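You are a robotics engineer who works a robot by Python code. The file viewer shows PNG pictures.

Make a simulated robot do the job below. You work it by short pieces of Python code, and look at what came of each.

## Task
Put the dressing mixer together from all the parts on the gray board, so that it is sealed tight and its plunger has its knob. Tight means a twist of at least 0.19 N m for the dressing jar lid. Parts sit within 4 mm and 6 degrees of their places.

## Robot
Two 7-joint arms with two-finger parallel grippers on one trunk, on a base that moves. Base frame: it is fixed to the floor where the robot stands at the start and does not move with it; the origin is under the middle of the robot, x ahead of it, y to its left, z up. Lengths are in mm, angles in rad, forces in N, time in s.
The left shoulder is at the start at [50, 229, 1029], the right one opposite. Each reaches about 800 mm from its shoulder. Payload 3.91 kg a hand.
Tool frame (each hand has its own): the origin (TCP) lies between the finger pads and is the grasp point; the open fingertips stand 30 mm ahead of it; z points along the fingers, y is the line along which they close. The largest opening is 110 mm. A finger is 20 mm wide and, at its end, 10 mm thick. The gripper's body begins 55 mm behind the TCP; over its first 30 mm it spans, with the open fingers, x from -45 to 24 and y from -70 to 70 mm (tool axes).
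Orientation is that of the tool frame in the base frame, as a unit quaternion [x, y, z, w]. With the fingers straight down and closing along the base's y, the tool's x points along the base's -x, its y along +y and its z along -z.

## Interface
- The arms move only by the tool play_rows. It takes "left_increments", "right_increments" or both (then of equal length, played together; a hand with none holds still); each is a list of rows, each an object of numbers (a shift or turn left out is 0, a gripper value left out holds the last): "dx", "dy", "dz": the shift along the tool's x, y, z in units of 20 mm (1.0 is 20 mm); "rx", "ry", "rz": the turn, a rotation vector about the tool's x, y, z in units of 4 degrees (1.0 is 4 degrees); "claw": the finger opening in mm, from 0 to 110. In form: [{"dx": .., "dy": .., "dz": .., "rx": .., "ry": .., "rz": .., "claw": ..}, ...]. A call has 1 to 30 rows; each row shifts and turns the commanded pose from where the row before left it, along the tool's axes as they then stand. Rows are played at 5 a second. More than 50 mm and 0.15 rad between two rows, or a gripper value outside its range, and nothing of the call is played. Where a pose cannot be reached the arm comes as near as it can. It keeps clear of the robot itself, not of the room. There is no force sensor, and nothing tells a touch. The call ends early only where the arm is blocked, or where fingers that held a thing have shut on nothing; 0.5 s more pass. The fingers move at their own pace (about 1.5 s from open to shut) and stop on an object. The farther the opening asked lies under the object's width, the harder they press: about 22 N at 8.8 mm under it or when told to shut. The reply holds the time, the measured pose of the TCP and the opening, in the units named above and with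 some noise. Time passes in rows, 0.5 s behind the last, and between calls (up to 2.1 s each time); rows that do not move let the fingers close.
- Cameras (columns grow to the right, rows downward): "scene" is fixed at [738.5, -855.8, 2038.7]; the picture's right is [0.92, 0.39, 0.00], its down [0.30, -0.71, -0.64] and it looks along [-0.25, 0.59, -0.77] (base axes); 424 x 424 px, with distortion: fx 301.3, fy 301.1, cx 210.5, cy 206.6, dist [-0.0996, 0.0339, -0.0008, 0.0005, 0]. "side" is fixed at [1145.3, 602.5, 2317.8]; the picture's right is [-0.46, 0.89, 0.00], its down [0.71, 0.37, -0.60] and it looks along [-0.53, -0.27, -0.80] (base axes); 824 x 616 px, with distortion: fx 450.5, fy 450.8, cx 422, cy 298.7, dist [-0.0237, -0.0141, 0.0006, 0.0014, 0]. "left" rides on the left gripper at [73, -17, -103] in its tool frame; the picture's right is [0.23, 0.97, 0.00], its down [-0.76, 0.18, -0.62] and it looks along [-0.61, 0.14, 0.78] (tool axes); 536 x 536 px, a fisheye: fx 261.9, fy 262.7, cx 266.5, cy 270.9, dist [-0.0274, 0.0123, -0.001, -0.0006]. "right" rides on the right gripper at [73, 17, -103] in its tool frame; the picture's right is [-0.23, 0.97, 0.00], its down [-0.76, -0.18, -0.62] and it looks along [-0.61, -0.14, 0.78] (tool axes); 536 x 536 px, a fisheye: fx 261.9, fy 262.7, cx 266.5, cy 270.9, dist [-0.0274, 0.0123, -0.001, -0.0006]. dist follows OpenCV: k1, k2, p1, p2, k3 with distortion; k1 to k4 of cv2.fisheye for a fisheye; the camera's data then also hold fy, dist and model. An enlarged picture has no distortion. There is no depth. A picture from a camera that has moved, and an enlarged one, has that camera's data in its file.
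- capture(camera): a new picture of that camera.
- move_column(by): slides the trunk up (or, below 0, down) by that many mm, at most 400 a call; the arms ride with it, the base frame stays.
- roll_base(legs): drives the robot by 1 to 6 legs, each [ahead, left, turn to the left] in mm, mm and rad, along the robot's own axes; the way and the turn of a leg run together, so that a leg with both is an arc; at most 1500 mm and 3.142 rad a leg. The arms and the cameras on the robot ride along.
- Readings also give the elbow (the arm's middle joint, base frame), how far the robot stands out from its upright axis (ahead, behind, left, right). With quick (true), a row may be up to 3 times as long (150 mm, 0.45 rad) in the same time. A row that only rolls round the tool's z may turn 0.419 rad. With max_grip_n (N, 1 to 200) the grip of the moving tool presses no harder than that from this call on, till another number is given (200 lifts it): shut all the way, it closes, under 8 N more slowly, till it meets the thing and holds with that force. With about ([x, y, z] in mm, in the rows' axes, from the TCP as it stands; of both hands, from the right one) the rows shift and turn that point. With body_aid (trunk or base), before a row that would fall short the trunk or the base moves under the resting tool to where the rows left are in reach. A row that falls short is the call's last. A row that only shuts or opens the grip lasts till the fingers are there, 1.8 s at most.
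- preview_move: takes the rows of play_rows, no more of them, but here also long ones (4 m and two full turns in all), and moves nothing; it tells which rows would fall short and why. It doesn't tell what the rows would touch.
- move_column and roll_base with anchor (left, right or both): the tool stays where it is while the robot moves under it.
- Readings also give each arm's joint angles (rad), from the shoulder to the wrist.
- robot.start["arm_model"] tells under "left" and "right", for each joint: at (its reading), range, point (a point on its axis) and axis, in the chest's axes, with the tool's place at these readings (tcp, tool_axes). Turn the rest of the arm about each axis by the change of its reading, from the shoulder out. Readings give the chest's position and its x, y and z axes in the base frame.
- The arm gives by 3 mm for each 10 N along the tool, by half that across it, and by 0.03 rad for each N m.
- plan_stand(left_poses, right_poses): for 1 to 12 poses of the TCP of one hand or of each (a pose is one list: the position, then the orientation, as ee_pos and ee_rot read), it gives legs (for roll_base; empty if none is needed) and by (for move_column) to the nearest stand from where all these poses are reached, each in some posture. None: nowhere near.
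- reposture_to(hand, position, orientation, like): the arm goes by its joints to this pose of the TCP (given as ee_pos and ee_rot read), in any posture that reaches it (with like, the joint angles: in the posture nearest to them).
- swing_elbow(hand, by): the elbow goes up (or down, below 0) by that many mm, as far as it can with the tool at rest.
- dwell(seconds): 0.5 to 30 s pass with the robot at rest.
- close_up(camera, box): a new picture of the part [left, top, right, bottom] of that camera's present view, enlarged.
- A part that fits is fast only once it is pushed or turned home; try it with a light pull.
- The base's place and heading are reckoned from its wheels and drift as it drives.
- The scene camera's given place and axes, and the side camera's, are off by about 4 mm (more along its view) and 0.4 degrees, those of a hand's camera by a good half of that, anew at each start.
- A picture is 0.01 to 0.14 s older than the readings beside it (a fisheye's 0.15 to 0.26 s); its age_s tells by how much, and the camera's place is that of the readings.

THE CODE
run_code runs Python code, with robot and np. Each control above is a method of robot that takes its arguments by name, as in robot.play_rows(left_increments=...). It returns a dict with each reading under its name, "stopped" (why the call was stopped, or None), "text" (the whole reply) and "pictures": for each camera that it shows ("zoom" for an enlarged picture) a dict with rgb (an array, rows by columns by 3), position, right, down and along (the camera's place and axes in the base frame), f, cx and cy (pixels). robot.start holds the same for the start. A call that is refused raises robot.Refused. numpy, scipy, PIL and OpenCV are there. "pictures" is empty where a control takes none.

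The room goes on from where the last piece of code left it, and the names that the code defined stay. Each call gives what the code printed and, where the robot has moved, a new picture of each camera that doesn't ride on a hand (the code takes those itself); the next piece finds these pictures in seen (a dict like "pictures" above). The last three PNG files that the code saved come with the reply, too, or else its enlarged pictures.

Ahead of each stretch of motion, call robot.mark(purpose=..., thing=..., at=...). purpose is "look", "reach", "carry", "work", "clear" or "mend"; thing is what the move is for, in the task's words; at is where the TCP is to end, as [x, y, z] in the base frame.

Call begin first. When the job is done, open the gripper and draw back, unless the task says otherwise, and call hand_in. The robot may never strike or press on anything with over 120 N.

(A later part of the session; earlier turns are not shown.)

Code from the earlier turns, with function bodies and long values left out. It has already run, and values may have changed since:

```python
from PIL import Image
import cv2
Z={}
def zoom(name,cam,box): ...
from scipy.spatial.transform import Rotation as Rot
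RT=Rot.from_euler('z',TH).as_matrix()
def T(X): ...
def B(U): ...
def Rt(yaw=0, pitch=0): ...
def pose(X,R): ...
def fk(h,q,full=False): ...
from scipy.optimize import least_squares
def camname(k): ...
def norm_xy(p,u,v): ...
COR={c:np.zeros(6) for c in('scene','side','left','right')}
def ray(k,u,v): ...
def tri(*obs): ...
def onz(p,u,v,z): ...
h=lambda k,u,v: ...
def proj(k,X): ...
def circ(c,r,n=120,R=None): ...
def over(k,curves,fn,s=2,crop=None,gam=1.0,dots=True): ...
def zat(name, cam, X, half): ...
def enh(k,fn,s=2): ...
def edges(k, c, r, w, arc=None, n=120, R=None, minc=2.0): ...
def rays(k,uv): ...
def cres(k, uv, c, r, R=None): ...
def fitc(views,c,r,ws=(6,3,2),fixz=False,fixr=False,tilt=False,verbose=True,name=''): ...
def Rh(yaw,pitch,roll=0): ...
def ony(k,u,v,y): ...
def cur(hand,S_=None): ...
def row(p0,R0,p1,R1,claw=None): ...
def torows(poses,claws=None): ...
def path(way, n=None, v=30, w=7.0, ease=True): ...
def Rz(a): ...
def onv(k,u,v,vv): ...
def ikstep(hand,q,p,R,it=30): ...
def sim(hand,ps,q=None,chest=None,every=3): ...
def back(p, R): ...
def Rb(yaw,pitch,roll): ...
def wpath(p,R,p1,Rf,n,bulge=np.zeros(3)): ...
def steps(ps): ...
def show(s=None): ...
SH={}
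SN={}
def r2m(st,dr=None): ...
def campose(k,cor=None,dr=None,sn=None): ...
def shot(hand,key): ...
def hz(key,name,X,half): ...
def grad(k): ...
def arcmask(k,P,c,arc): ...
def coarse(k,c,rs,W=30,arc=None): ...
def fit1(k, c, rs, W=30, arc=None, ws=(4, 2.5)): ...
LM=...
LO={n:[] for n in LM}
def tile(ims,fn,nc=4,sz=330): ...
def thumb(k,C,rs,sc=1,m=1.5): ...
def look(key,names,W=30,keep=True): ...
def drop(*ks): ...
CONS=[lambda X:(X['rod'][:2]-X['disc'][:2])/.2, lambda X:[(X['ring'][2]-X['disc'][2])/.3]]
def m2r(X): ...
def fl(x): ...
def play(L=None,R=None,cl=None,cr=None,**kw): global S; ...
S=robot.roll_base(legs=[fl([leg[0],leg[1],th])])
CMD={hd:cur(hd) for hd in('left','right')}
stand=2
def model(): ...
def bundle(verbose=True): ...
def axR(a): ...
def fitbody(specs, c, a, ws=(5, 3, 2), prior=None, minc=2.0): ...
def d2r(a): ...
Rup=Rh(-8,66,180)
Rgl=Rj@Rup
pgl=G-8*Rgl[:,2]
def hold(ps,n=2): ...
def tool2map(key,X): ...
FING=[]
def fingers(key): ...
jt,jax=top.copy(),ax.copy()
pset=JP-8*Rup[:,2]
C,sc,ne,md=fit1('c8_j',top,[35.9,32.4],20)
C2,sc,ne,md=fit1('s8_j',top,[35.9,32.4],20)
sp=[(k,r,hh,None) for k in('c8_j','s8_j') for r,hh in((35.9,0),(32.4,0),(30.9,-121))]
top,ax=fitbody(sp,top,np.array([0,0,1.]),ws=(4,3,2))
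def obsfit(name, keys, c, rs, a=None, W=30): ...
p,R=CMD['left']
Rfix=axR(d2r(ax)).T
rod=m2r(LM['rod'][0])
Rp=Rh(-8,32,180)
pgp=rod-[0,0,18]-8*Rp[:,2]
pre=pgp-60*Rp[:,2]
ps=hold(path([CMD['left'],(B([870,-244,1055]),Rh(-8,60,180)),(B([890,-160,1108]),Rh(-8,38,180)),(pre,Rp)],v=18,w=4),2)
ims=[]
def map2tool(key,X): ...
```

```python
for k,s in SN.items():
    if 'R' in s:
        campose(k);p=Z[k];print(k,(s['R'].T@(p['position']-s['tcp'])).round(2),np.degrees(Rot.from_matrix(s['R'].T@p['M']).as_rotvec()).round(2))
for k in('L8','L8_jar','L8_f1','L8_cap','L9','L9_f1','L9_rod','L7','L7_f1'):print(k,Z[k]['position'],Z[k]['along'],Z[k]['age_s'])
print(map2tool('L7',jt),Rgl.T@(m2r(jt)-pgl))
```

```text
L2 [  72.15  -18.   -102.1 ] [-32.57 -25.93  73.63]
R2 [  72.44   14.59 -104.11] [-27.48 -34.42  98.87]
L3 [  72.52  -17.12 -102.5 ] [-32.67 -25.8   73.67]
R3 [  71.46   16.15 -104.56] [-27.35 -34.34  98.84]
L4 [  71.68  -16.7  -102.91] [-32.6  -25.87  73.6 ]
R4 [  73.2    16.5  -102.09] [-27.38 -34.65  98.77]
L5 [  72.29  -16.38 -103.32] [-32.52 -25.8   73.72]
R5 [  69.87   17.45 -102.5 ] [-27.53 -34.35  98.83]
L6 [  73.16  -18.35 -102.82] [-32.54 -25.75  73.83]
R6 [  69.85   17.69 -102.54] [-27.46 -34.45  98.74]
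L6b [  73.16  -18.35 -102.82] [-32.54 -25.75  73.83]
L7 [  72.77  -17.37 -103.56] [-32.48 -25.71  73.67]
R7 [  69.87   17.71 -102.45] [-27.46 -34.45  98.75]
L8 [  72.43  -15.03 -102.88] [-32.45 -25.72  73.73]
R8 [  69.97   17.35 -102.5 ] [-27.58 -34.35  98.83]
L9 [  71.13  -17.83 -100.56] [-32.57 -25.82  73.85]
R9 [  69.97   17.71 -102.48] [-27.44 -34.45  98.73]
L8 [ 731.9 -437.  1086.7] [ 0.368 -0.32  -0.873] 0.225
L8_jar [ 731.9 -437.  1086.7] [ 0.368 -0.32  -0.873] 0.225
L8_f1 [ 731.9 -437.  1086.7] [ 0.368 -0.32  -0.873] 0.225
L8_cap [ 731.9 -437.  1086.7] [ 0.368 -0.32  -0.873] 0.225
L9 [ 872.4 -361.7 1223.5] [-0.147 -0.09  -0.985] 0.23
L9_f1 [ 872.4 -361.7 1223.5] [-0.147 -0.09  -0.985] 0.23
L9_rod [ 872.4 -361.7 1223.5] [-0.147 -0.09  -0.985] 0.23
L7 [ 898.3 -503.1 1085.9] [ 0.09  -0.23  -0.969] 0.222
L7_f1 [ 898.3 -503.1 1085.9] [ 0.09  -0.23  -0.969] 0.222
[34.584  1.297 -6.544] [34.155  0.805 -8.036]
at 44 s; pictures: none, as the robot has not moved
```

```python
NOM=dict(left=(np.array([72.6,-17.1,-102.7]),Rot.from_rotvec(np.radians([-32.55,-25.8,73.71])).as_matrix()),right=(np.array([72.6,16.7,-102.9]),Rot.from_rotvec(np.radians([-27.43,-34.43,98.82])).as_matrix()))
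def retool(k):
    s=SN[k];campose(k);t,Rm=NOM[camname(k)]
    if 'read' not in s:s['read']=(s['tcp'],s.get('R'))
    s['R']=Z[k]['M']@Rm.T;s['tcp']=np.array(Z[k]['position'])-s['R']@t
for k in SN: retool(k)
def shot(hand,key):
    Z[key]=robot.capture(camera=hand)['pictures'][hand];SH[key]=key
    SN[key]=dict(stand=stand,n=np.zeros(6),tcp=cur(hand)[0],R=cur(hand)[1],hand=hand,cmd=CMD[hand]);retool(key);return key
SN['L9']['cmd']=CMD['left'];SN['L8']['cmd']=(pset+[0,0,10],Rup)
FC=[('L9_f-1',734,311,[10,-(50.1/2+.5),30]),('L9_f1',460,247,[10,50.1/2+.5,30]),('L9_f1',331,567,[-10,50.1/2+.5,30]),('L7_f-1',763,338,[10,-(89.4/2+.5),30]),('L7_f-1',746,654,[-10,-(89.4/2+.5),30])]
FCd=[(np.append(norm_xy(Z[k],u/2-.25,v/2-.25),1),np.array(X,float)) for k,u,v,X in FC]
def fcons(cor):
    t,Rm=NOM['left'];c=cor['left'];o=t+Rm@c[:3];M=Rm@Rot.from_rotvec(c[3:]).as_matrix();r=[]
    for d,X in FCd:
        e=M.T@(X-o);r+=list((e-np.linalg.norm(e)*d/np.linalg.norm(d))/.3)
    return r
print(np.round(fcons(COR),1).reshape(-1,3)*.3)
CCONS=[fcons];bundle();print(np.round(fcons(COR),1).reshape(-1,3)*.3)
print(map2tool('L8',LM['jheld0'][0]))
def true_pose(key):
    o=tool2map(key,[0,0,0])[0];A=(tool2map(key,np.eye(3))-o).T;return m2r(o),r2m(stand)[0].T@A
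def cmd_err(key):
    p,R=true_pose(key);pc,Rc_=SN[key]['cmd'];e=p-pc;r=Rot.from_matrix(R@Rc_.T).as_rotvec()
    print(key,'true-cmd',(RT.T@e).round(2),np.degrees(RT.T@r).round(2),'read-cmd',(RT.T@(SN[key]['read'][0]-pc)).round(2));return e,r
cmd_err('L8');cmd_err('L9')
```

```text
[[-1.11 -0.78 -0.39]
 [-2.28 -1.08  0.24]
 [-2.37 -0.6   0.3 ]
 [-1.08 -0.66 -0.51]
 [-1.08 -0.21 -0.36]]
scene [ 2.41  1.23 -8.42] [-0.27  0.01  0.07] sd [2.06 1.58 2.57]
side [-1.75 -0.11  5.61] [ 0.06  0.16 -0.1 ] sd [2.28 2.14 3.18]
left [-1.68  0.01  2.89] [0.22 0.   0.09] sd [0.24 0.26 0.57]
right [-1.35 -1.45 -0.8 ] [-0.08 -0.16 -0.11] sd [0.9  0.76 0.86]
drift {0: (array([0., 0.]), np.float64(0.0)), 1: (array([-4.87,  2.28]), np.float64(-0.39)), 2: (array([-5.04,  1.08]), np.float64(-0.62))}
L0 [-0.26  0.29  0.14] [-0.   -0.03  0.01] | L2 [-0.04 -0.68  0.3 ] [-0.04 -0.05 -0.03] | L3 [ 0.01  0.98 -0.14] [0.08 0.02 0.04] | L5 [ 0.71 -0.08 -0.59] [-0.09 -0.06 -0.12] | L8 [-0.82  0.49 -0.76] [-0.02 -0.04 -0.01] | L9 [ 0.14 -0.77  1.17] [-0.01  0.    0.08] | R0 [ 0.02 -0.1  -0.06] [-0.03  0.01 -0.01] | R2 [ 0.15 -0.38 -0.61] [-0.07 -0.03 -0.01] | R3 [-0.15  0.15 -0.03] [-0.04  0.02  0.  ] | R5 [-0.07 -0.23  0.05] [ 0.04 -0.   -0.01] | R8 [-0.11  0.42  0.35] [ 0.05 -0.02  0.02] | R9 [0.15 0.16 0.32] [0.   0.07 0.08] | 
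hole [820.7 -17.3 899. ] reck [824.3 -17.9 899. ] [0.0, 0.1, 0.0, 0.0, 0.0]
spout [814.5 -42.6 907. ] reck [818.4 -43.2 907. ] [0.0, 0.0, 0.0, 0.0, 0.0]
cap [956.4  22.5 883.8] reck [959.6  23.4 883.8] [0.1, 0.0, 0.0, 0.1, 0.1, 0.0, 0.0, 0.0, 0.0, 0.1, 0.0]
ring [925.1 -40.8 878.8] reck [929.  -40.2 878.8] [0.0, 0.1, 0.0, 0.1, 0.0, 0.0, 0.0, 0.0, 0.1, 0.1, 0.1]
disc [ 959.9 -130.3  878.8] reck [ 964.7 -129.4  878.8] [0.0, 0.0, 0.0, 0.1, 0.0, 0.0, 0.0, 0.0, 0.1, 0.1]
knob [ 808.8 -238.8  893.8] reck [ 814.8 -239.5  893.8] [0.1, 0.1, 0.1]
rod [ 959.9 -130.3 1056.9] reck [ 964.7 -129.3 1056.9] [0.1, 0.1, 0.1, 0.1, 0.0]
jar0 [ 929.8 -236.6 1000.8] reck [ 935.8 -236.  1000.8] [0.0, 0.0, 0.1, 0.1, 0.0, 0.0]
jheld0 [ 888.2 -248.9 1010.9] reck [ 894.4 -248.7 1010.9] [0.1, 0.1, 0.0, 0.0]
jtilt0 [1039.1 -266.6  993. ] reck [1045.4 -264.7  993. ] [0.1, 0.1, 0.1]
jar [ 888.3 -247.3 1000.7] reck [ 894.4 -247.1 1000.7] [0.0, 0.0, 0.0]
[[ 0.39 -0.24 -0.  ]
 [-0.27 -0.3   0.  ]
 [-0.42  0.3   0.09]
 [ 0.09 -0.24 -0.03]
 [ 0.09  0.45  0.09]]
[34.728  0.539 -3.45 ]
L8 true-cmd [-1.27 -0.83 -0.27] [-0.23  0.1   0.15] read-cmd [-0.15  0.68  0.45]
L9 true-cmd [-0.24 -1.08  1.11] [ 0.02 -0.16 -0.05] read-cmd [-0.33 -1.15  2.54]
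at 44 s; pictures: none, as the robot has not moved
```

```python
OFF=B([-.5,-1.0,.7]);ZB=LM['ring'][0][2]-7
rod=m2r(LM['rod'][0]);pgp=rod-[0,0,18]-8*Rp[:,2]-OFF
robot.mark(purpose='reach',thing='plunger',at=fl(pgp))
play(L=hold(path([CMD['left'],(pgp,Rp)],v=14),1),cl=[50,50,50,50,50,50,28])
shot('left','L10');ims=look('L10',['cap','rod','disc'],40)
c_=fit1('L10_rod',*LM['rod'],40)[0];print(map2tool('L10',c_),map2tool('L10',c_-[0,0,18]))
tile(ims,'b.png',3);over('L10',model(),'a.png',2)
if abs(map2tool('L10',c_)[1])<3:
    play(L=[CMD['left']]*2,cl=0)
    if S['left_grip_width']>4:
        jar=m2r(LM['jar'][0]);d=jar-rod;d[2]=0
        pj=pgp+d+[0,0,129+10]
        robot.mark(purpose='carry',thing='plunger',at=fl(pj-[0,0,131]))
        play(L=hold(path([CMD['left'],(pgp+[0,0,50],Rp),(pgp+.25*d+[0,0,146],Rp),(pgp+.65*d+[0,0,154],Rp),(pj,Rp)],v=18),3))
        shot('left','L11');shot('right','R11');over('L11',model(),'a.png',2);over('R11',model(),'c.png',2)
```

```text
t 45.6 stopped None
left T[ 961.5 -126.2 1044.4] grip 28.2 q [1.96, 0.75, -2.08, 1.19, -1.534, 0.984, 0.611] elbow [ 612.3   51.6 1229.2] | err [ 0.43  1.58 -0.61] rot [ 0.13 -0.15 -0.06]
right T[ 830.3 -407.2 1000.6] grip 109.7 q [1.55, 0.379, -1.862, 1.51, -0.054, -0.367, -1.412] elbow [ 463.7 -688.1 1139.5] | err [0.11 0.34 0.1 ] rot [-0.02 -0.01 -0.16]
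chest [ 223.4 -279.6 1149.2] [136.1, -329.3, -0.566]
{"left joints allow a turn about the tool's z of": [3.491, -2.443]}
L10_cap d [0.44 0.3 ] scale 0.997 120 0.02
L10_rod d [0.05 0.97] scale 1.026 119 0.22
L10_disc d [0.17 0.93] scale 0.999 72 0.22
[10.6    1.135 -9.095] [0.998 1.159 6.13 ]
t 46.3 stopped None
left T[ 961.6 -126.1 1044.3] grip 7.4 q [1.958, 0.75, -2.08, 1.19, -1.532, 0.984, 0.611] elbow [ 612.3   51.6 1229.2] | err [ 0.5   1.7  -0.71] rot [-0.09 -0.17 -0.13]
right T[ 830.3 -407.2 1000.4] grip 109.7 q [1.55, 0.379, -1.862, 1.51, -0.054, -0.367, -1.412] elbow [ 463.7 -688.1 1139.5] | err [ 0.11  0.34 -0.1 ] rot [-0.1  -0.04 -0.23]
chest [ 223.4 -279.6 1149.2] [136.1, -329.3, -0.566]
{"left joints allow a turn about the tool's z of": [3.491, -2.443]}
t 50.4 stopped None
left T[ 891.1 -245.3 1183.7] grip 7.4 q [2.194, 0.538, -1.988, 1.258, -1.456, 1.279, 0.826] elbow [ 599.5   -4.4 1306.6] | err [ 0.33  0.21 -0.31] rot [-0.09 -0.17 -0.13]
right T[ 830.4 -407.3 1000.4] grip 109.7 q [1.548, 0.379, -1.861, 1.51, -0.056, -0.367, -1.412] elbow [ 463.7 -688.1 1139.5] | err [ 0.14  0.25 -0.1 ] rot [-0.1  -0.04 -0.23]
chest [ 225.2 -279.  1150. ] [136.1, -329.3, -0.566]
{"left joints allow a turn about the tool's z of": [3.84, -2.094]}
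at 50 s; pictures: scene, side, b.png, a.png, c.png
```

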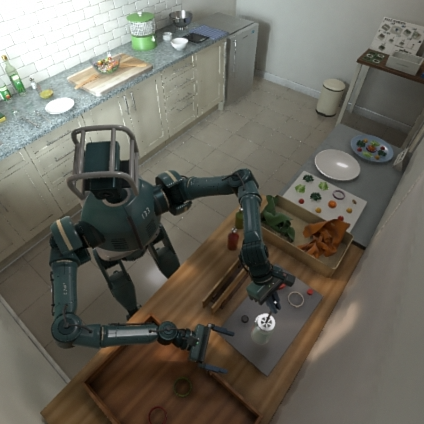

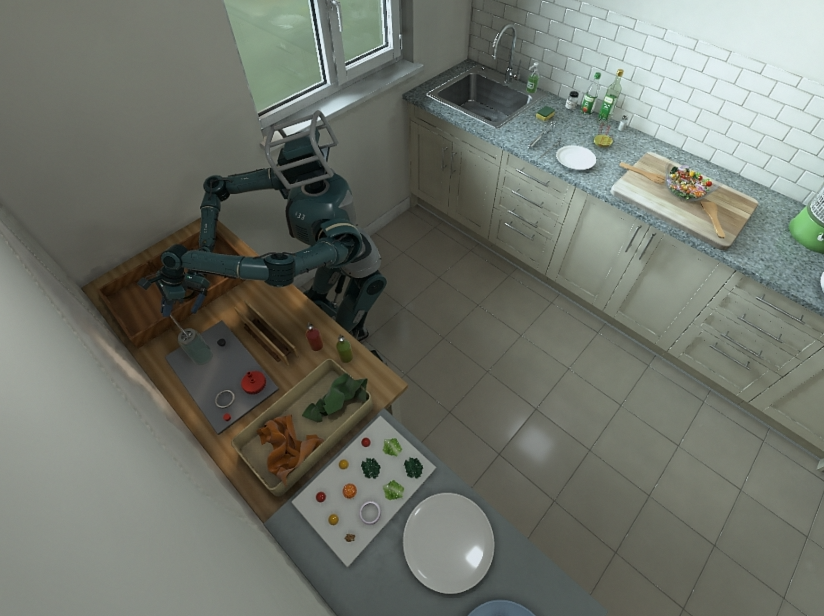

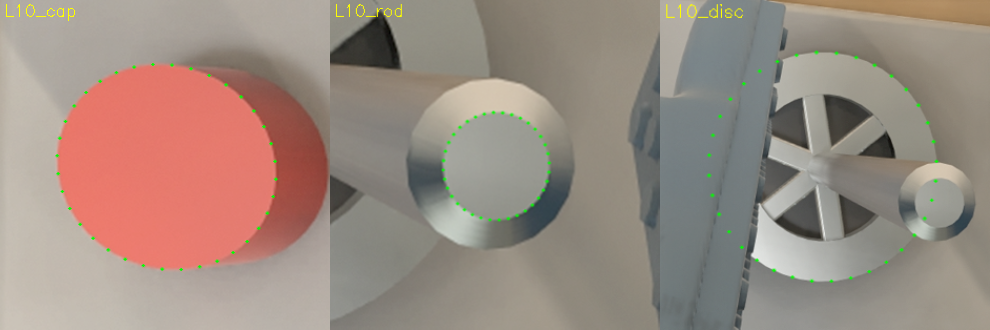

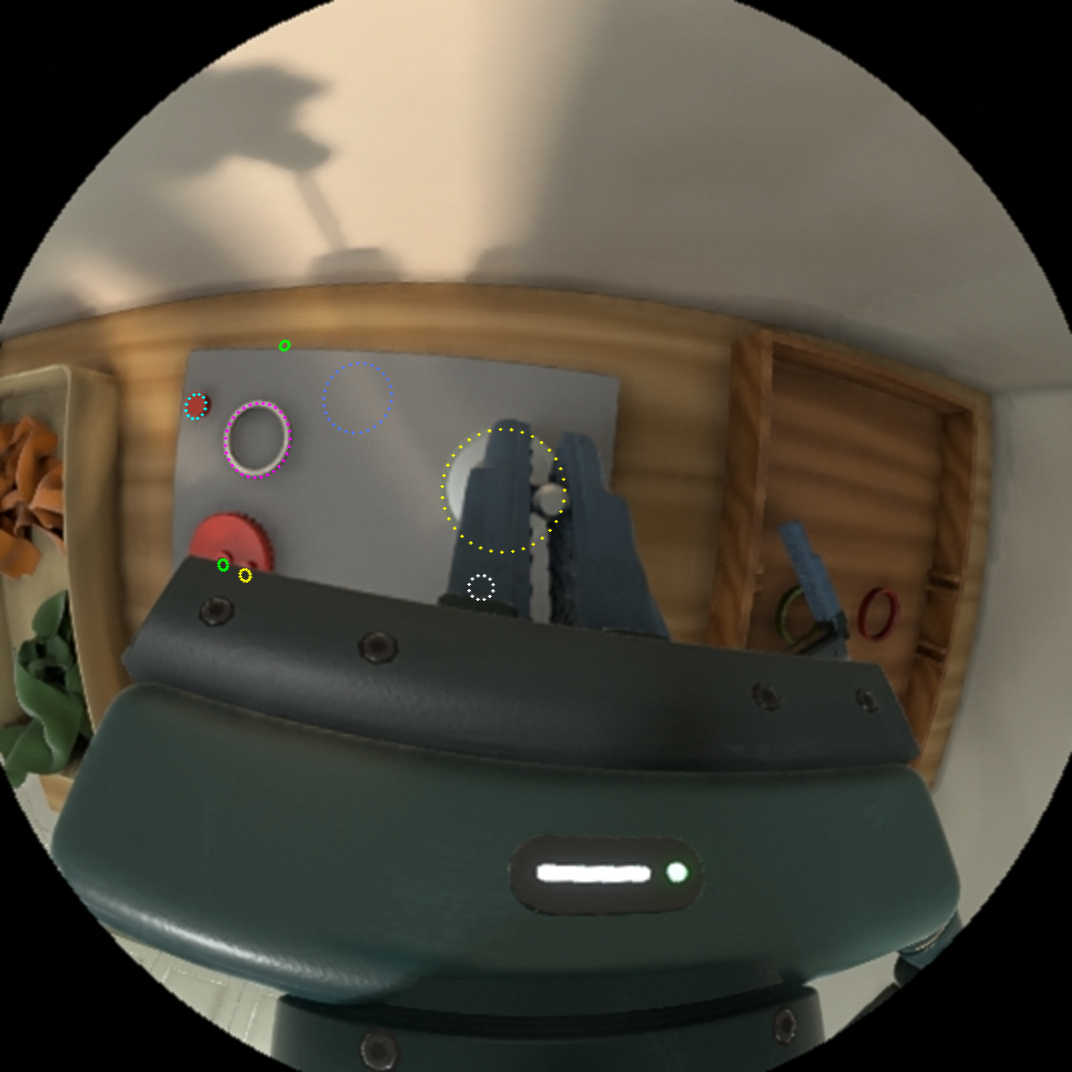

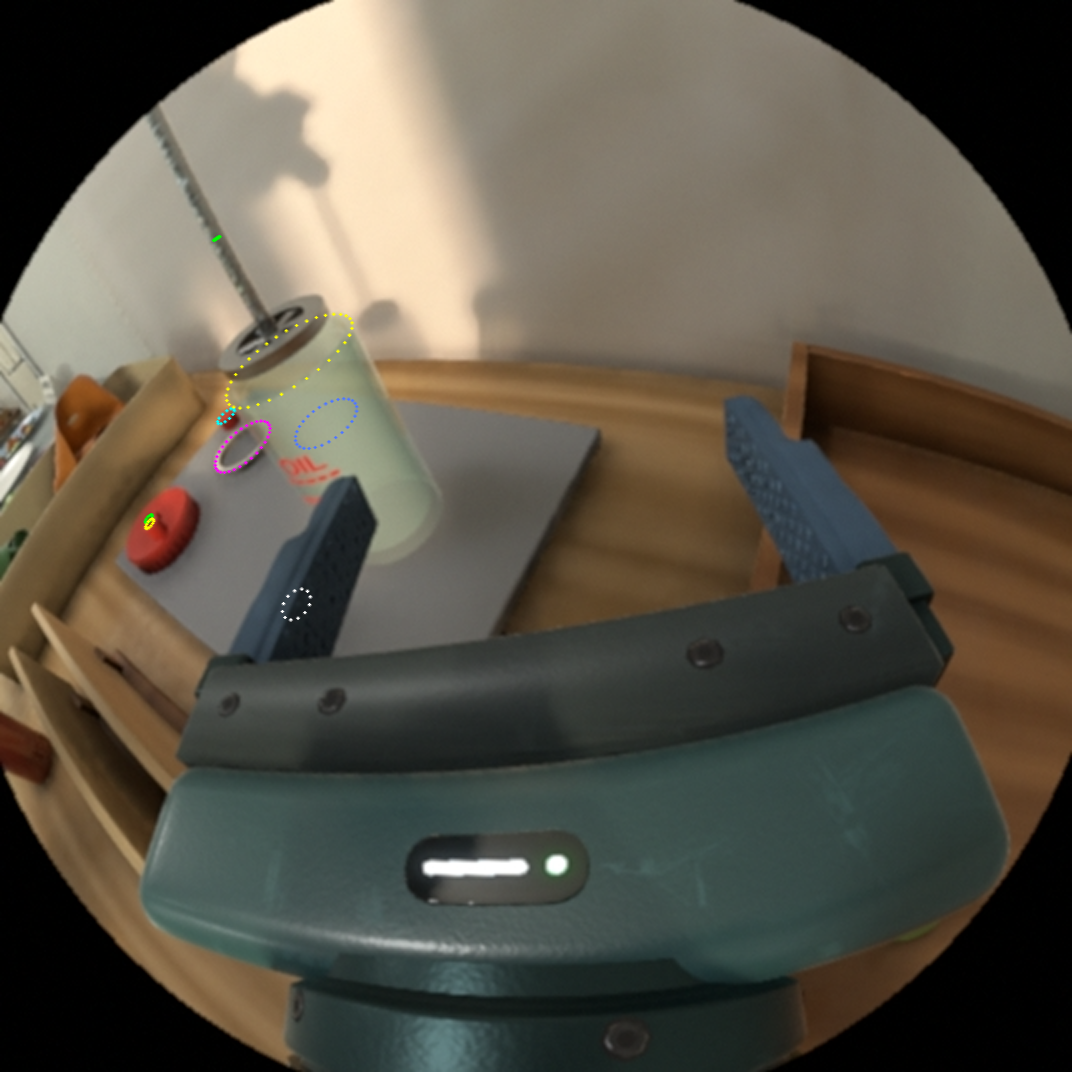

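```python
drop('L10_cap','L10_rod','L10_disc')
for n in('rod','disc'): LO[n+'0']=LO.pop(n);LM[n+'0']=LM.pop(n)
CONS[:]=[lambda X:(X['rod0'][:2]-X['disc0'][:2])/.2, lambda X:[(X.get('ring',X.get('ring0'))[2]-X['disc0'][2])/.3],lambda X:[(X['jar'][2]-X['jar0'][2])/.2] if 'jar' in X else [0]]
LM['dh0']=(LM['jar'][0]+[0,0,17],[29.35]);LO['dh0']=[]
ims=look('c11',['dh0','jar'],14)+look('s11',['dh0','jar'],14)+look('R11',['dh0','jar','ring','cap'],20)+look('L11',['ring','cap'],30)
tile(ims,'a.png',4,330)
bundle();cmd_err('L11')
print('disc-jar',(RT.T@(LM['dh0'][0]-LM['jar'][0])).round(2))
```

```text
c11_dh0 d [0.16 1.62] scale 1.005 115 0.12
c11_jar d [ 0.01 -0.03] scale 1.003 159 0.23
s11_dh0 d [0.09 1.19] scale 1.003 116 0.24
s11_jar d [ 0.01 -0.37] scale 1.001 156 0.21
R11_dh0 d [-0.59 -0.39] scale 0.996 114 0.22
R11_jar d [-0.43 -1.53] scale 0.993 171 0.22
R11_ring d [ 0.36 -1.6 ] scale 0.999 240 0.03
R11_cap d [ 0.48 -1.45] scale 0.992 102 0.02
L11_ring d [1.07 0.24] scale 1.002 240 0.02
L11_cap d [1.22 0.09] scale 0.999 119 0.01
scene [ 2.43  1.2  -8.55] [-0.27  0.02  0.06] sd [2.04 1.56 2.54]
side [-1.74 -0.2   5.4 ] [ 0.05  0.16 -0.11] sd [2.27 2.13 3.16]
left [-1.7  -0.    2.91] [0.21 0.01 0.07] sd [0.23 0.26 0.57]
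right [-1.37 -1.66 -0.97] [-0.12 -0.16 -0.12] sd [0.87 0.75 0.83]
drift {0: (array([0., 0.]), np.float64(0.0)), 1: (array([-4.78,  2.3 ]), np.float64(-0.4)), 2: (array([-5.04,  1.14]), np.float64(-0.59))}
L0 [-0.27  0.31  0.14] [ 0.   -0.03  0.  ] | L11 [-0.39 -0.19  0.02] [-0.    0.03  0.07] | L2 [-0.03 -0.65  0.3 ] [-0.03 -0.05 -0.02] | L3 [ 0.03  1.02 -0.14] [0.09 0.02 0.04] | L5 [ 0.87 -0.   -0.64] [-0.08 -0.06 -0.15] | L8 [-0.73  0.54 -0.83] [-0.01 -0.05 -0.04] | L9 [ 0.29 -0.7   1.27] [-0.01 -0.01  0.05] | R0 [ 0.04 -0.12 -0.06] [-0.03  0.01 -0.01] | R11 [0.01 0.29 0.45] [0.01 0.05 0.07] | R2 [ 0.16 -0.4  -0.71] [-0.07 -0.05 -0.01] | R3 [-0.19  0.11 -0.1 ] [-0.04  0.01 -0.  ] | R5 [-0.04 -0.31 -0.02] [ 0.04  0.   -0.04] | R8 [-0.1   0.3   0.22] [ 0.03 -0.01  0.01] | R9 [0.14 0.09 0.22] [-0.    0.05  0.05] | 
hole [820.8 -17.2 898.9] reck [824.5 -17.7 898.9] [0.0, 0.1, 0.0, 0.0, 0.0]
spout [814.6 -42.4 906.9] reck [818.6 -43.1 906.9] [0.0, 0.0, 0.1, 0.0, 0.0]
cap [956.6  22.6 883.7] reck [959.9  23.4 883.7] [0.1, 0.1, 0.0, 0.1, 0.1, 0.0, 0.0, 0.1, 0.0, 0.0, 0.0, 0.0, 0.0]
ring [925.3 -40.7 878.7] reck [929.2 -40.2 878.7] [0.0, 0.1, 0.0, 0.1, 0.0, 0.0, 0.0, 0.0, 0.1, 0.0, 0.1, 0.1, 0.1]
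knob [ 809.  -238.7  893.6] reck [ 814.9 -239.4  893.6] [0.1, 0.1, 0.1]
jar0 [ 930.  -236.5 1000.7] reck [ 935.9 -236.  1000.7] [0.0, 0.1, 0.0, 0.0, 0.0, 0.0]
jheld0 [ 888.4 -248.8 1010.8] reck [ 894.5 -248.7 1010.8] [0.1, 0.1, 0.0, 0.0]
jtilt0 [1039.3 -266.4  992.8] reck [1045.5 -264.7  992.8] [0.1, 0.1, 0.1]
jar [ 888.5 -247.3 1000.7] reck [ 894.6 -247.2 1000.7] [0.1, 0.0, 0.0, 0.0, 0.1, 0.0]
rod0 [ 960.1 -130.2 1056.8] reck [ 964.9 -129.3 1056.8] [0.1, 0.1, 0.1, 0.1, 0.0]
disc0 [ 960.  -130.2  878.6] reck [ 964.9 -129.3  878.6] [0.0, 0.0, 0.0, 0.1, 0.0, 0.0, 0.0, 0.0, 0.1, 0.1]
dh0 [ 888.6 -245.7 1017.7] reck [ 894.6 -245.6 1017.7] [0.1, 0.1, 0.1]
L11 true-cmd [ 0.06  0.85 -1.28] [-0.   -0.11 -0.01] read-cmd [ 0.33  0.21 -0.31]
disc-jar [ 0.11  1.57 16.99]
at 50 s; pictures: a.png
```

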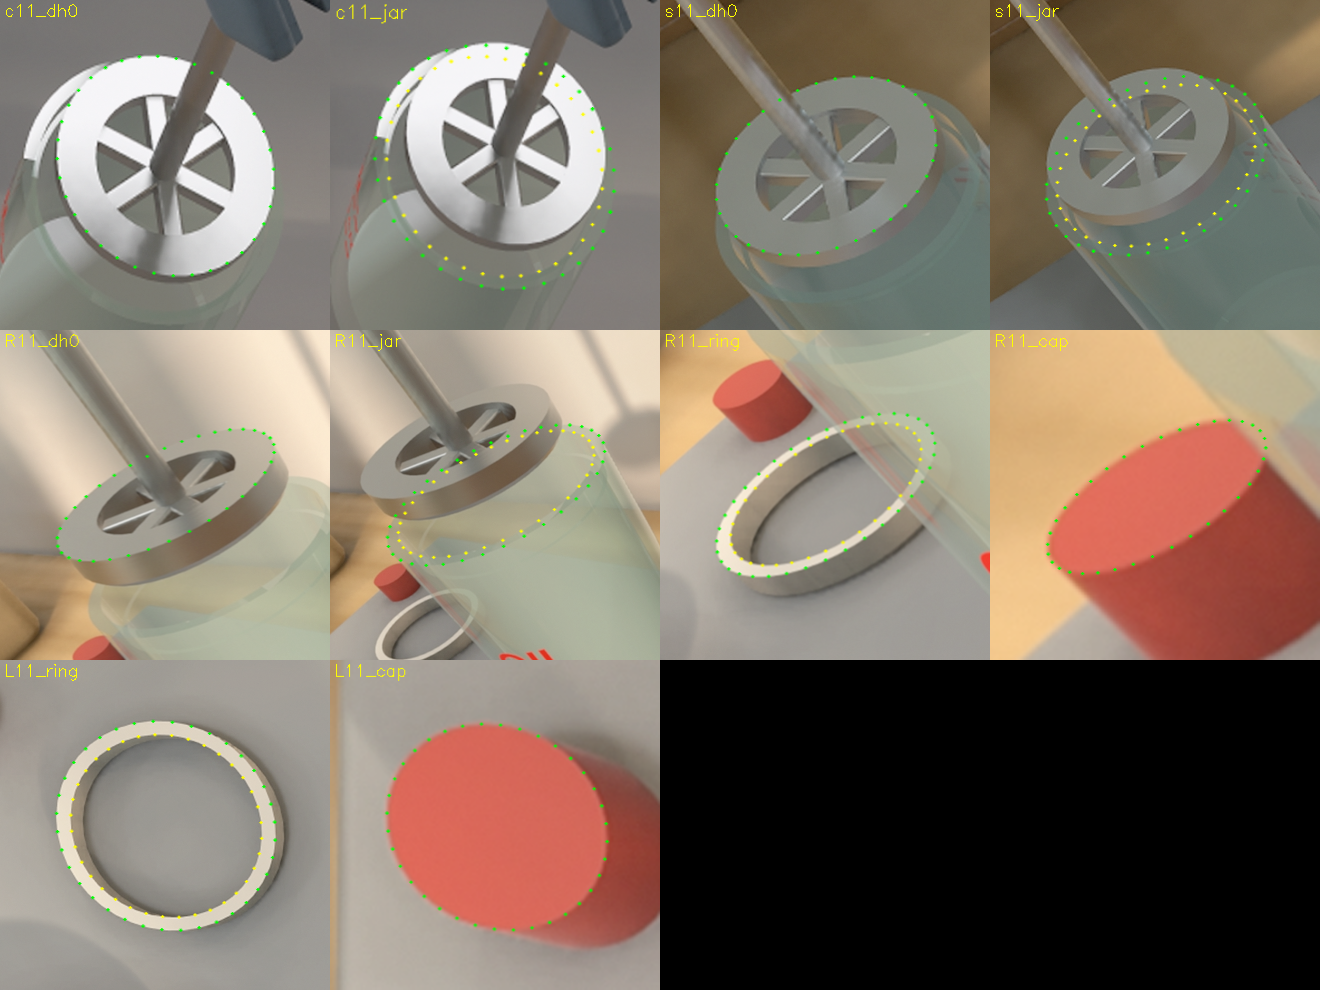

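```python
p,R=CMD['left'];dv=d2r(LM['jar'][0]-LM['dh0'][0]);dv[2]=0
ps=[(p,R)]+[(p+dv*f-[0,0,z],R) for f,z in((.7,2),(1,6),(1,12),(1,19),(1,26),(1,32),(1,35))]
play(L=hold(ps,1))
shot('right','R12')
LM['dh1_0']=(LM['jar'][0]+[0,0,17-35],[29.35]);LO['dh1_0']=[]
ims=look('c12',['dh1_0'],8)+look('s12',['dh1_0'],8)+look('c12',['jar'],8,keep=False)+look('s12',['jar'],8,keep=False)
tile(ims,'a.png',4,330);X=tri(*LO['dh1_0']);print(X[1],(RT.T@(X[0]-LM['jar'][0])).round(2))
over(hz('R12','v',LM['jar'][0]-[0,0,20],55),[],'b.png',1.5)
```

```text
t 52.1 stopped None
left T[ 891.1 -246.5 1149.9] grip 7.4 q [2.164, 0.552, -2.033, 1.318, -1.484, 1.208, 0.881] elbow [ 602.2    1.1 1296.6] | err [0.44 0.64 0.89] rot [-0.09 -0.17 -0.13]
right T[ 830.4 -407.3 1000.4] grip 109.7 q [1.546, 0.379, -1.861, 1.51, -0.058, -0.367, -1.412] elbow [ 463.7 -688.1 1139.5] | err [ 0.14  0.25 -0.1 ] rot [-0.1  -0.04 -0.23]
chest [ 225.1 -279.1 1150.2] [136.1, -329.3, -0.566]
{"left joints allow a turn about the tool's z of": [3.84, -2.094]}
c12_dh1_0 d [ 1.2  -0.47] scale 1.006 114 0.22
s12_dh1_0 d [ 1.28 -1.33] scale 1.003 115 0.23
c12_jar d [ 0.01 -0.03] scale 1.003 194 0.26
s12_jar d [ 0.03 -0.13] scale 1.001 217 0.24
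[0.0, 0.0] [  1.26  -0.7  -17.28]
at 52 s; pictures: scene, side, a.png, b.png
```

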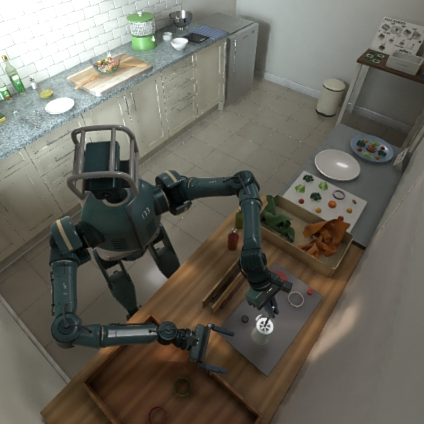

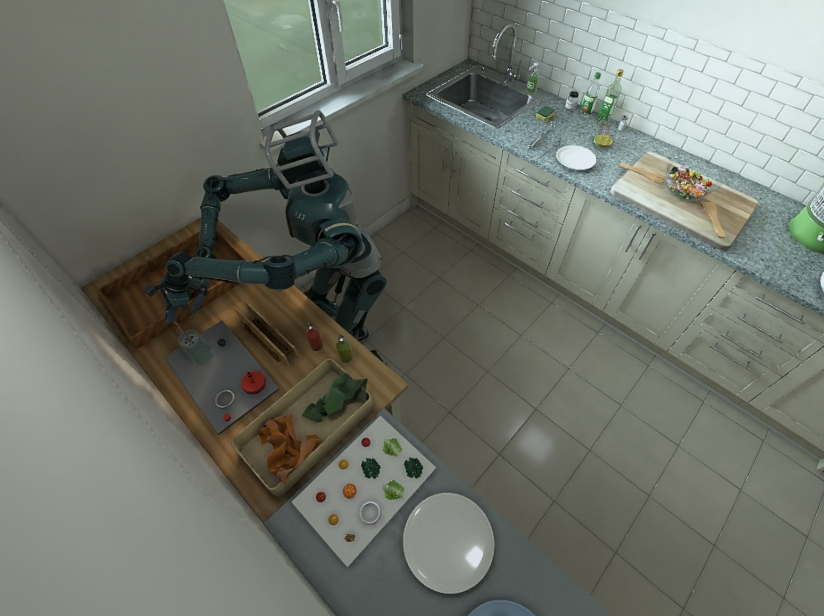

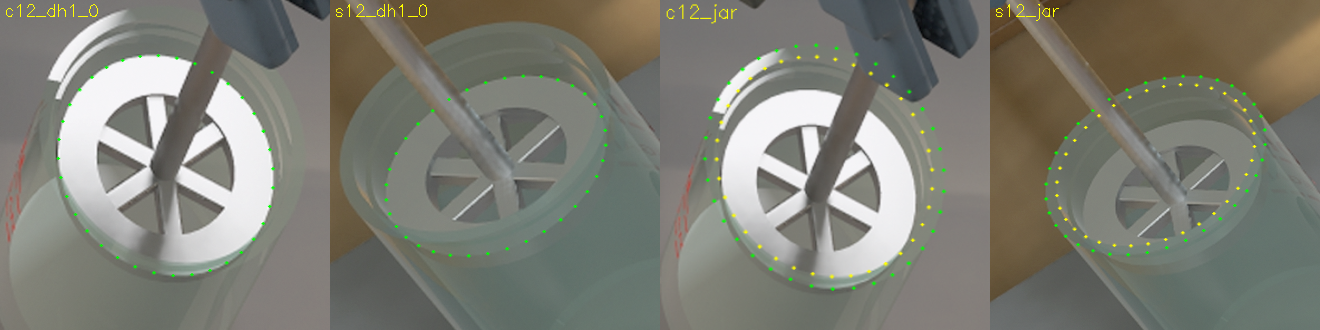

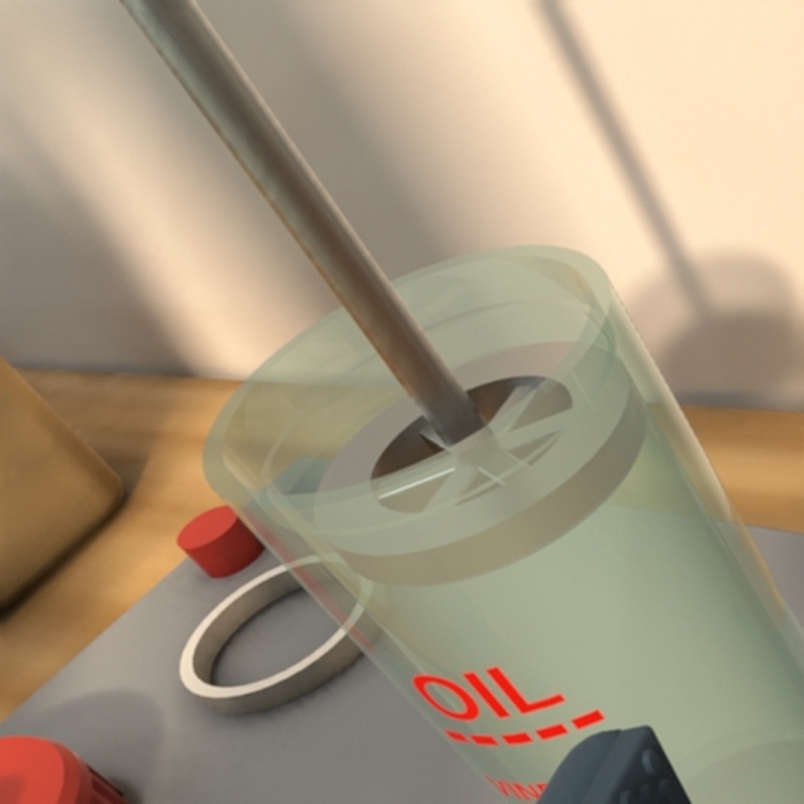

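```python
p,R=CMD['left'];dv=d2r(LM['jar'][0]-X[0])*.85;dv[2]=0
ps=[(p,R)]+[(p+dv*f-[0,0,z],R) for f,z in((.6,4),(1,12),(1,24),(1,37),(1,50),(1,63),(1,75),(1,84),(1,90),(1,93))]
play(L=hold(ps,1))
LM['dh2_0']=(LM['jar'][0]+[0,0,-17.3-93],[29.35]);LO['dh2_0']=[]
ims=look('c13',['dh2_0'],8)+look('s13',['dh2_0'],8)+look('c13',['jar'],8,keep=False)+look('s13',['jar'],8,keep=False)
tile(ims,'a.png',4,330);X=tri(*LO['dh2_0']);print(X[1],(RT.T@(X[0]-LM['jar'][0])).round(2))
shot('right','R13');over(hz('R13','v',LM['jar'][0]-[0,0,50],100),[circ(X[0],29.35,40)],'b.png',1.5)
```

```text
t 54.5 stopped None
left T[ 891.1 -245.7 1058.1] grip 7.4 q [2.061, 0.586, -2.122, 1.447, -1.613, 1.044, 1.031] elbow [ 614.2    6.9 1267.2] | err [1.49 0.88 2.09] rot [-0.09 -0.17 -0.13]
right T[ 830.4 -407.4 1000.5] grip 109.7 q [1.548, 0.379, -1.861, 1.51, -0.056, -0.367, -1.412] elbow [ 463.7 -688.1 1139.5] | err [0.17 0.15 0.  ] rot [-0.1  -0.04 -0.23]
chest [ 225.1 -279.2 1150. ] [136.1, -329.3, -0.566]
{"left joints allow a turn about the tool's z of": [4.014, -1.92]}
c13_dh2_0 d [-0.45  0.57] scale 1.007 115 0.01
s13_dh2_0 d [-0.24 -0.9 ] scale 1.003 112 0.2
c13_jar d [0.   0.01] scale 1.003 142 0.33
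s13_jar d [ 0.04 -0.14] scale 1.001 174 0.24
[0.1, 0.1] [  -0.32    0.1  -108.98]
at 55 s; pictures: scene, side, a.png, b.png
```

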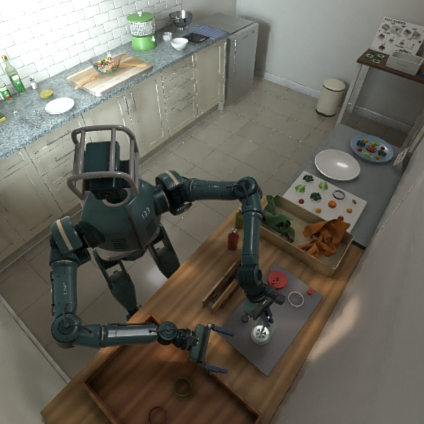

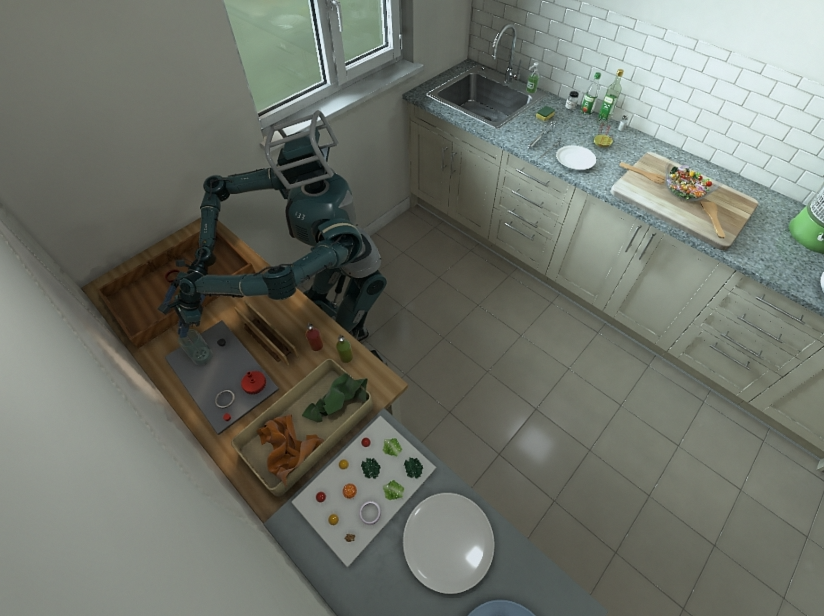

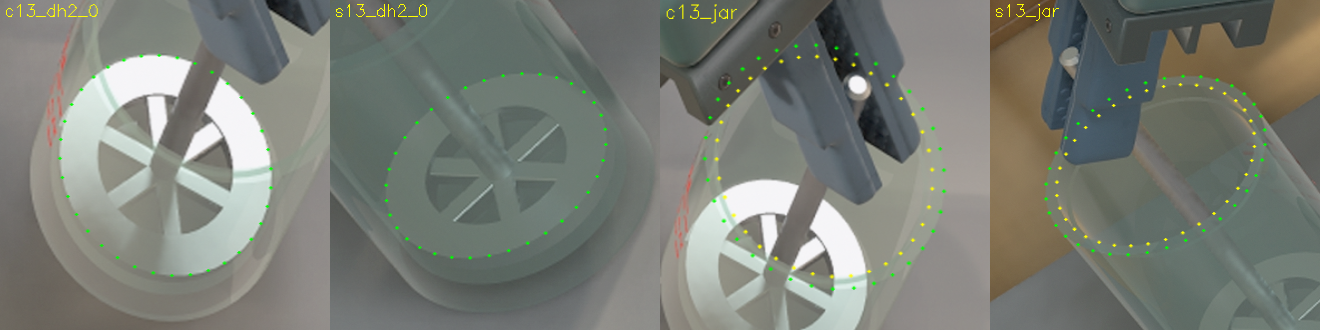

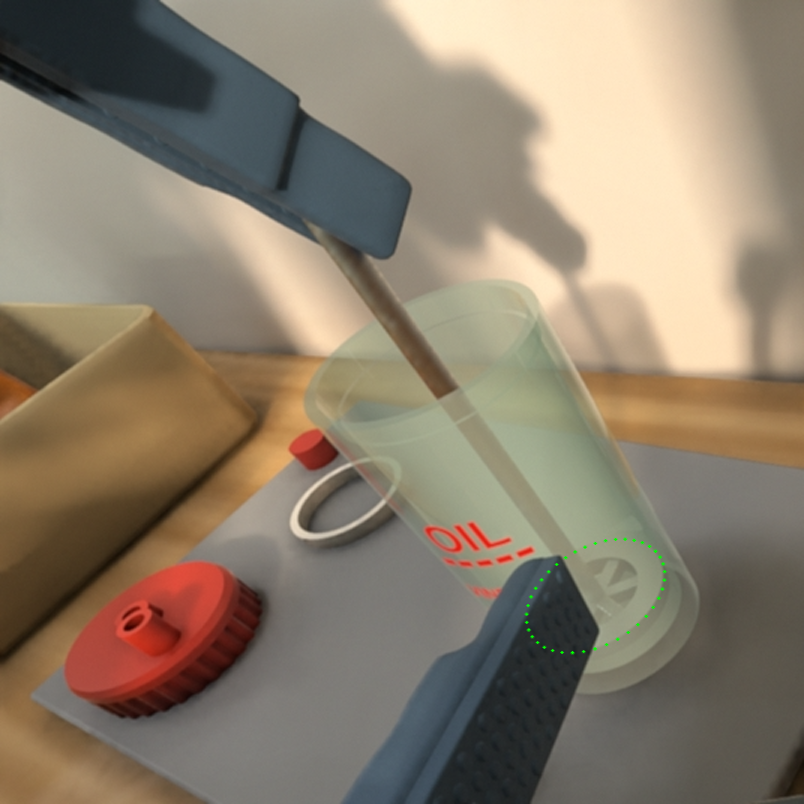

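```python
p,R=CMD['left']
play(L=hold([(p,R),(p+B([.15,0,-3]),R),(p+B([.2,0,-5.0]),R)],1))
robot.mark(purpose='clear',thing='plunger',at=fl(B([868,-243,1110])))
play(L=[CMD['left']]*2,cl=40)
ring=m2r(LM['ring'][0]);Rr=Rh(90,0,180);ZB=ring[2]-7
pr=np.array([ring[0],ring[1],ZB+31])
robot.mark(purpose='reach',thing='seal ring',at=fl(pr))
ps=hold(path([CMD['left'],(B([870,-242,1110]),Rh(-5,29,180)),(B([892,-140,1100]),Rh(35,12,180)),(pr+B([-2,-6,75]),Rh(86,0,180)),(pr+[0,0,16],Rr)],v=22,w=7),2)
print(len(ps),steps(ps),robot.preview_move(left_increments=torows(ps))['text']);sim('left',ps,every=5)
play(L=ps,cl=[40]*9+[22])
shot('left','L14');shot('right','R14');over('L14',model(),'a.png',2)
LM['rod']=(LM['jar'][0]+[0,0,64],[2.46]);LO['rod']=[]
ims=look('L14',['ring','cap','hole','spout'],40)+look('c14',['rod','jar'],10)+look('s14',['rod','jar'],10)
tile(ims,'b.png',4,330)
```

```text
t 55.2 stopped None
left T[ 889.7 -245.9 1054.7] grip 7.4 q [2.054, 0.586, -2.126, 1.449, -1.621, 1.037, 1.038] elbow [ 615.7    5.7 1266. ] | err [-0.11  0.7   3.69] rot [-0.01 -0.16  0.01]
right T[ 830.2 -407.3 1000.7] grip 109.7 q [1.548, 0.379, -1.861, 1.51, -0.056, -0.367, -1.412] elbow [ 463.7 -688.1 1139.5] | err [-0.08  0.29  0.2 ] rot [-0.1  -0.04 -0.23]
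chest [ 224.9 -279.  1150. ] [136.1, -329.3, -0.566]
{"left joints allow a turn about the tool's z of": [4.014, -1.92]}
t 56.0 stopped None
left T[ 890.5 -245.2 1050.4] grip 40.1 q [2.053, 0.586, -2.128, 1.452, -1.627, 1.033, 1.042] elbow [ 614.4    5.5 1264.4] | err [ 0.75  1.35 -0.61] rot [ 0.02 -0.16 -0.09]
right T[ 830.3 -407.3 1000.4] grip 109.7 q [1.548, 0.379, -1.861, 1.51, -0.056, -0.367, -1.412] elbow [ 463.7 -688.1 1139.5] | err [ 0.04  0.22 -0.1 ] rot [-0.1  -0.04 -0.23]
chest [ 225.1 -279.1 1149.9] [136.1, -329.3, -0.566]
{"left joints allow a turn about the tool's z of": [4.014, -1.92]}
25 (np.float64(23.834824330048544), 0.11724615221706038) every row is in reach
0 [ 2.05  0.59 -2.13  1.46 -1.62  1.04  1.04] err 0.0 tcp [ 890. -246. 1051.] elbow [ 616.    7. 1265.] D 482
5 [ 2.16  0.57 -2.09  1.4  -1.46  1.25  1.08] err 0.0 tcp [ 870. -233. 1110.] elbow [ 604.    6. 1291.] D 492
10 [ 2.11  0.58 -2.13  1.1  -1.28  1.49  1.26] err 0.0 tcp [ 890. -146. 1101.] elbow [ 610.    8. 1278.] D 541
15 [ 1.96  0.63 -2.17  0.85 -1.18  1.49  1.55] err 0.0 tcp [ 916.  -74. 1041.] elbow [ 623.   16. 1237.] D 572
20 [ 1.72  0.62 -2.16  0.65 -1.09  1.38  1.78] err 0.0 tcp [929. -41. 941.] elbow [ 637.   10. 1178.] D 591
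24 [ 1.68  0.61 -2.16  0.63 -1.08  1.34  1.79] err 0.0 tcp [929. -40. 919.] elbow [ 638.    8. 1167.] D 593
t 60.9 stopped None
left T[927.6 -40.7 918.9] grip 22.5 q [1.669, 0.613, -2.131, 0.613, -1.105, 1.358, 1.791] elbow [ 637.     4.1 1167.5] | err [-1.6  -0.5   0.22] rot [0.07 0.09 0.11]
right T[ 830.3 -407.3 1000.5] grip 109.7 q [1.552, 0.379, -1.862, 1.51, -0.054, -0.367, -1.412] elbow [ 463.7 -688.1 1139.5] | err [0.04 0.22 0.  ] rot [-0.1  -0.04 -0.23]
chest [ 224.5 -278.8 1148.6] [136.1, -329.3, -0.566]
{"left joints allow a turn about the tool's z of": [4.712, -1.222]}
L14_ring d [-1.04  0.07] scale 1.002 192 0.24
L14_cap d [-1.17  0.05] scale 0.999 120 0.01
L14_hole d [-0.74  0.26] scale 1.0 240 0.23
L14_spout d [-0.76  0.32] scale 1.001 239 0.04
c14_rod d [0.14 0.77] scale 1.017 120 0.04
c14_jar d [ 0.01 -0.05] scale 1.003 210 0.25
s14_rod d [0.43 2.27] scale 1.003 80 0.67
s14_jar d [ 0.03 -0.14] scale 1.001 214 0.23
at 61 s; pictures: scene, side, a.png, b.png
```

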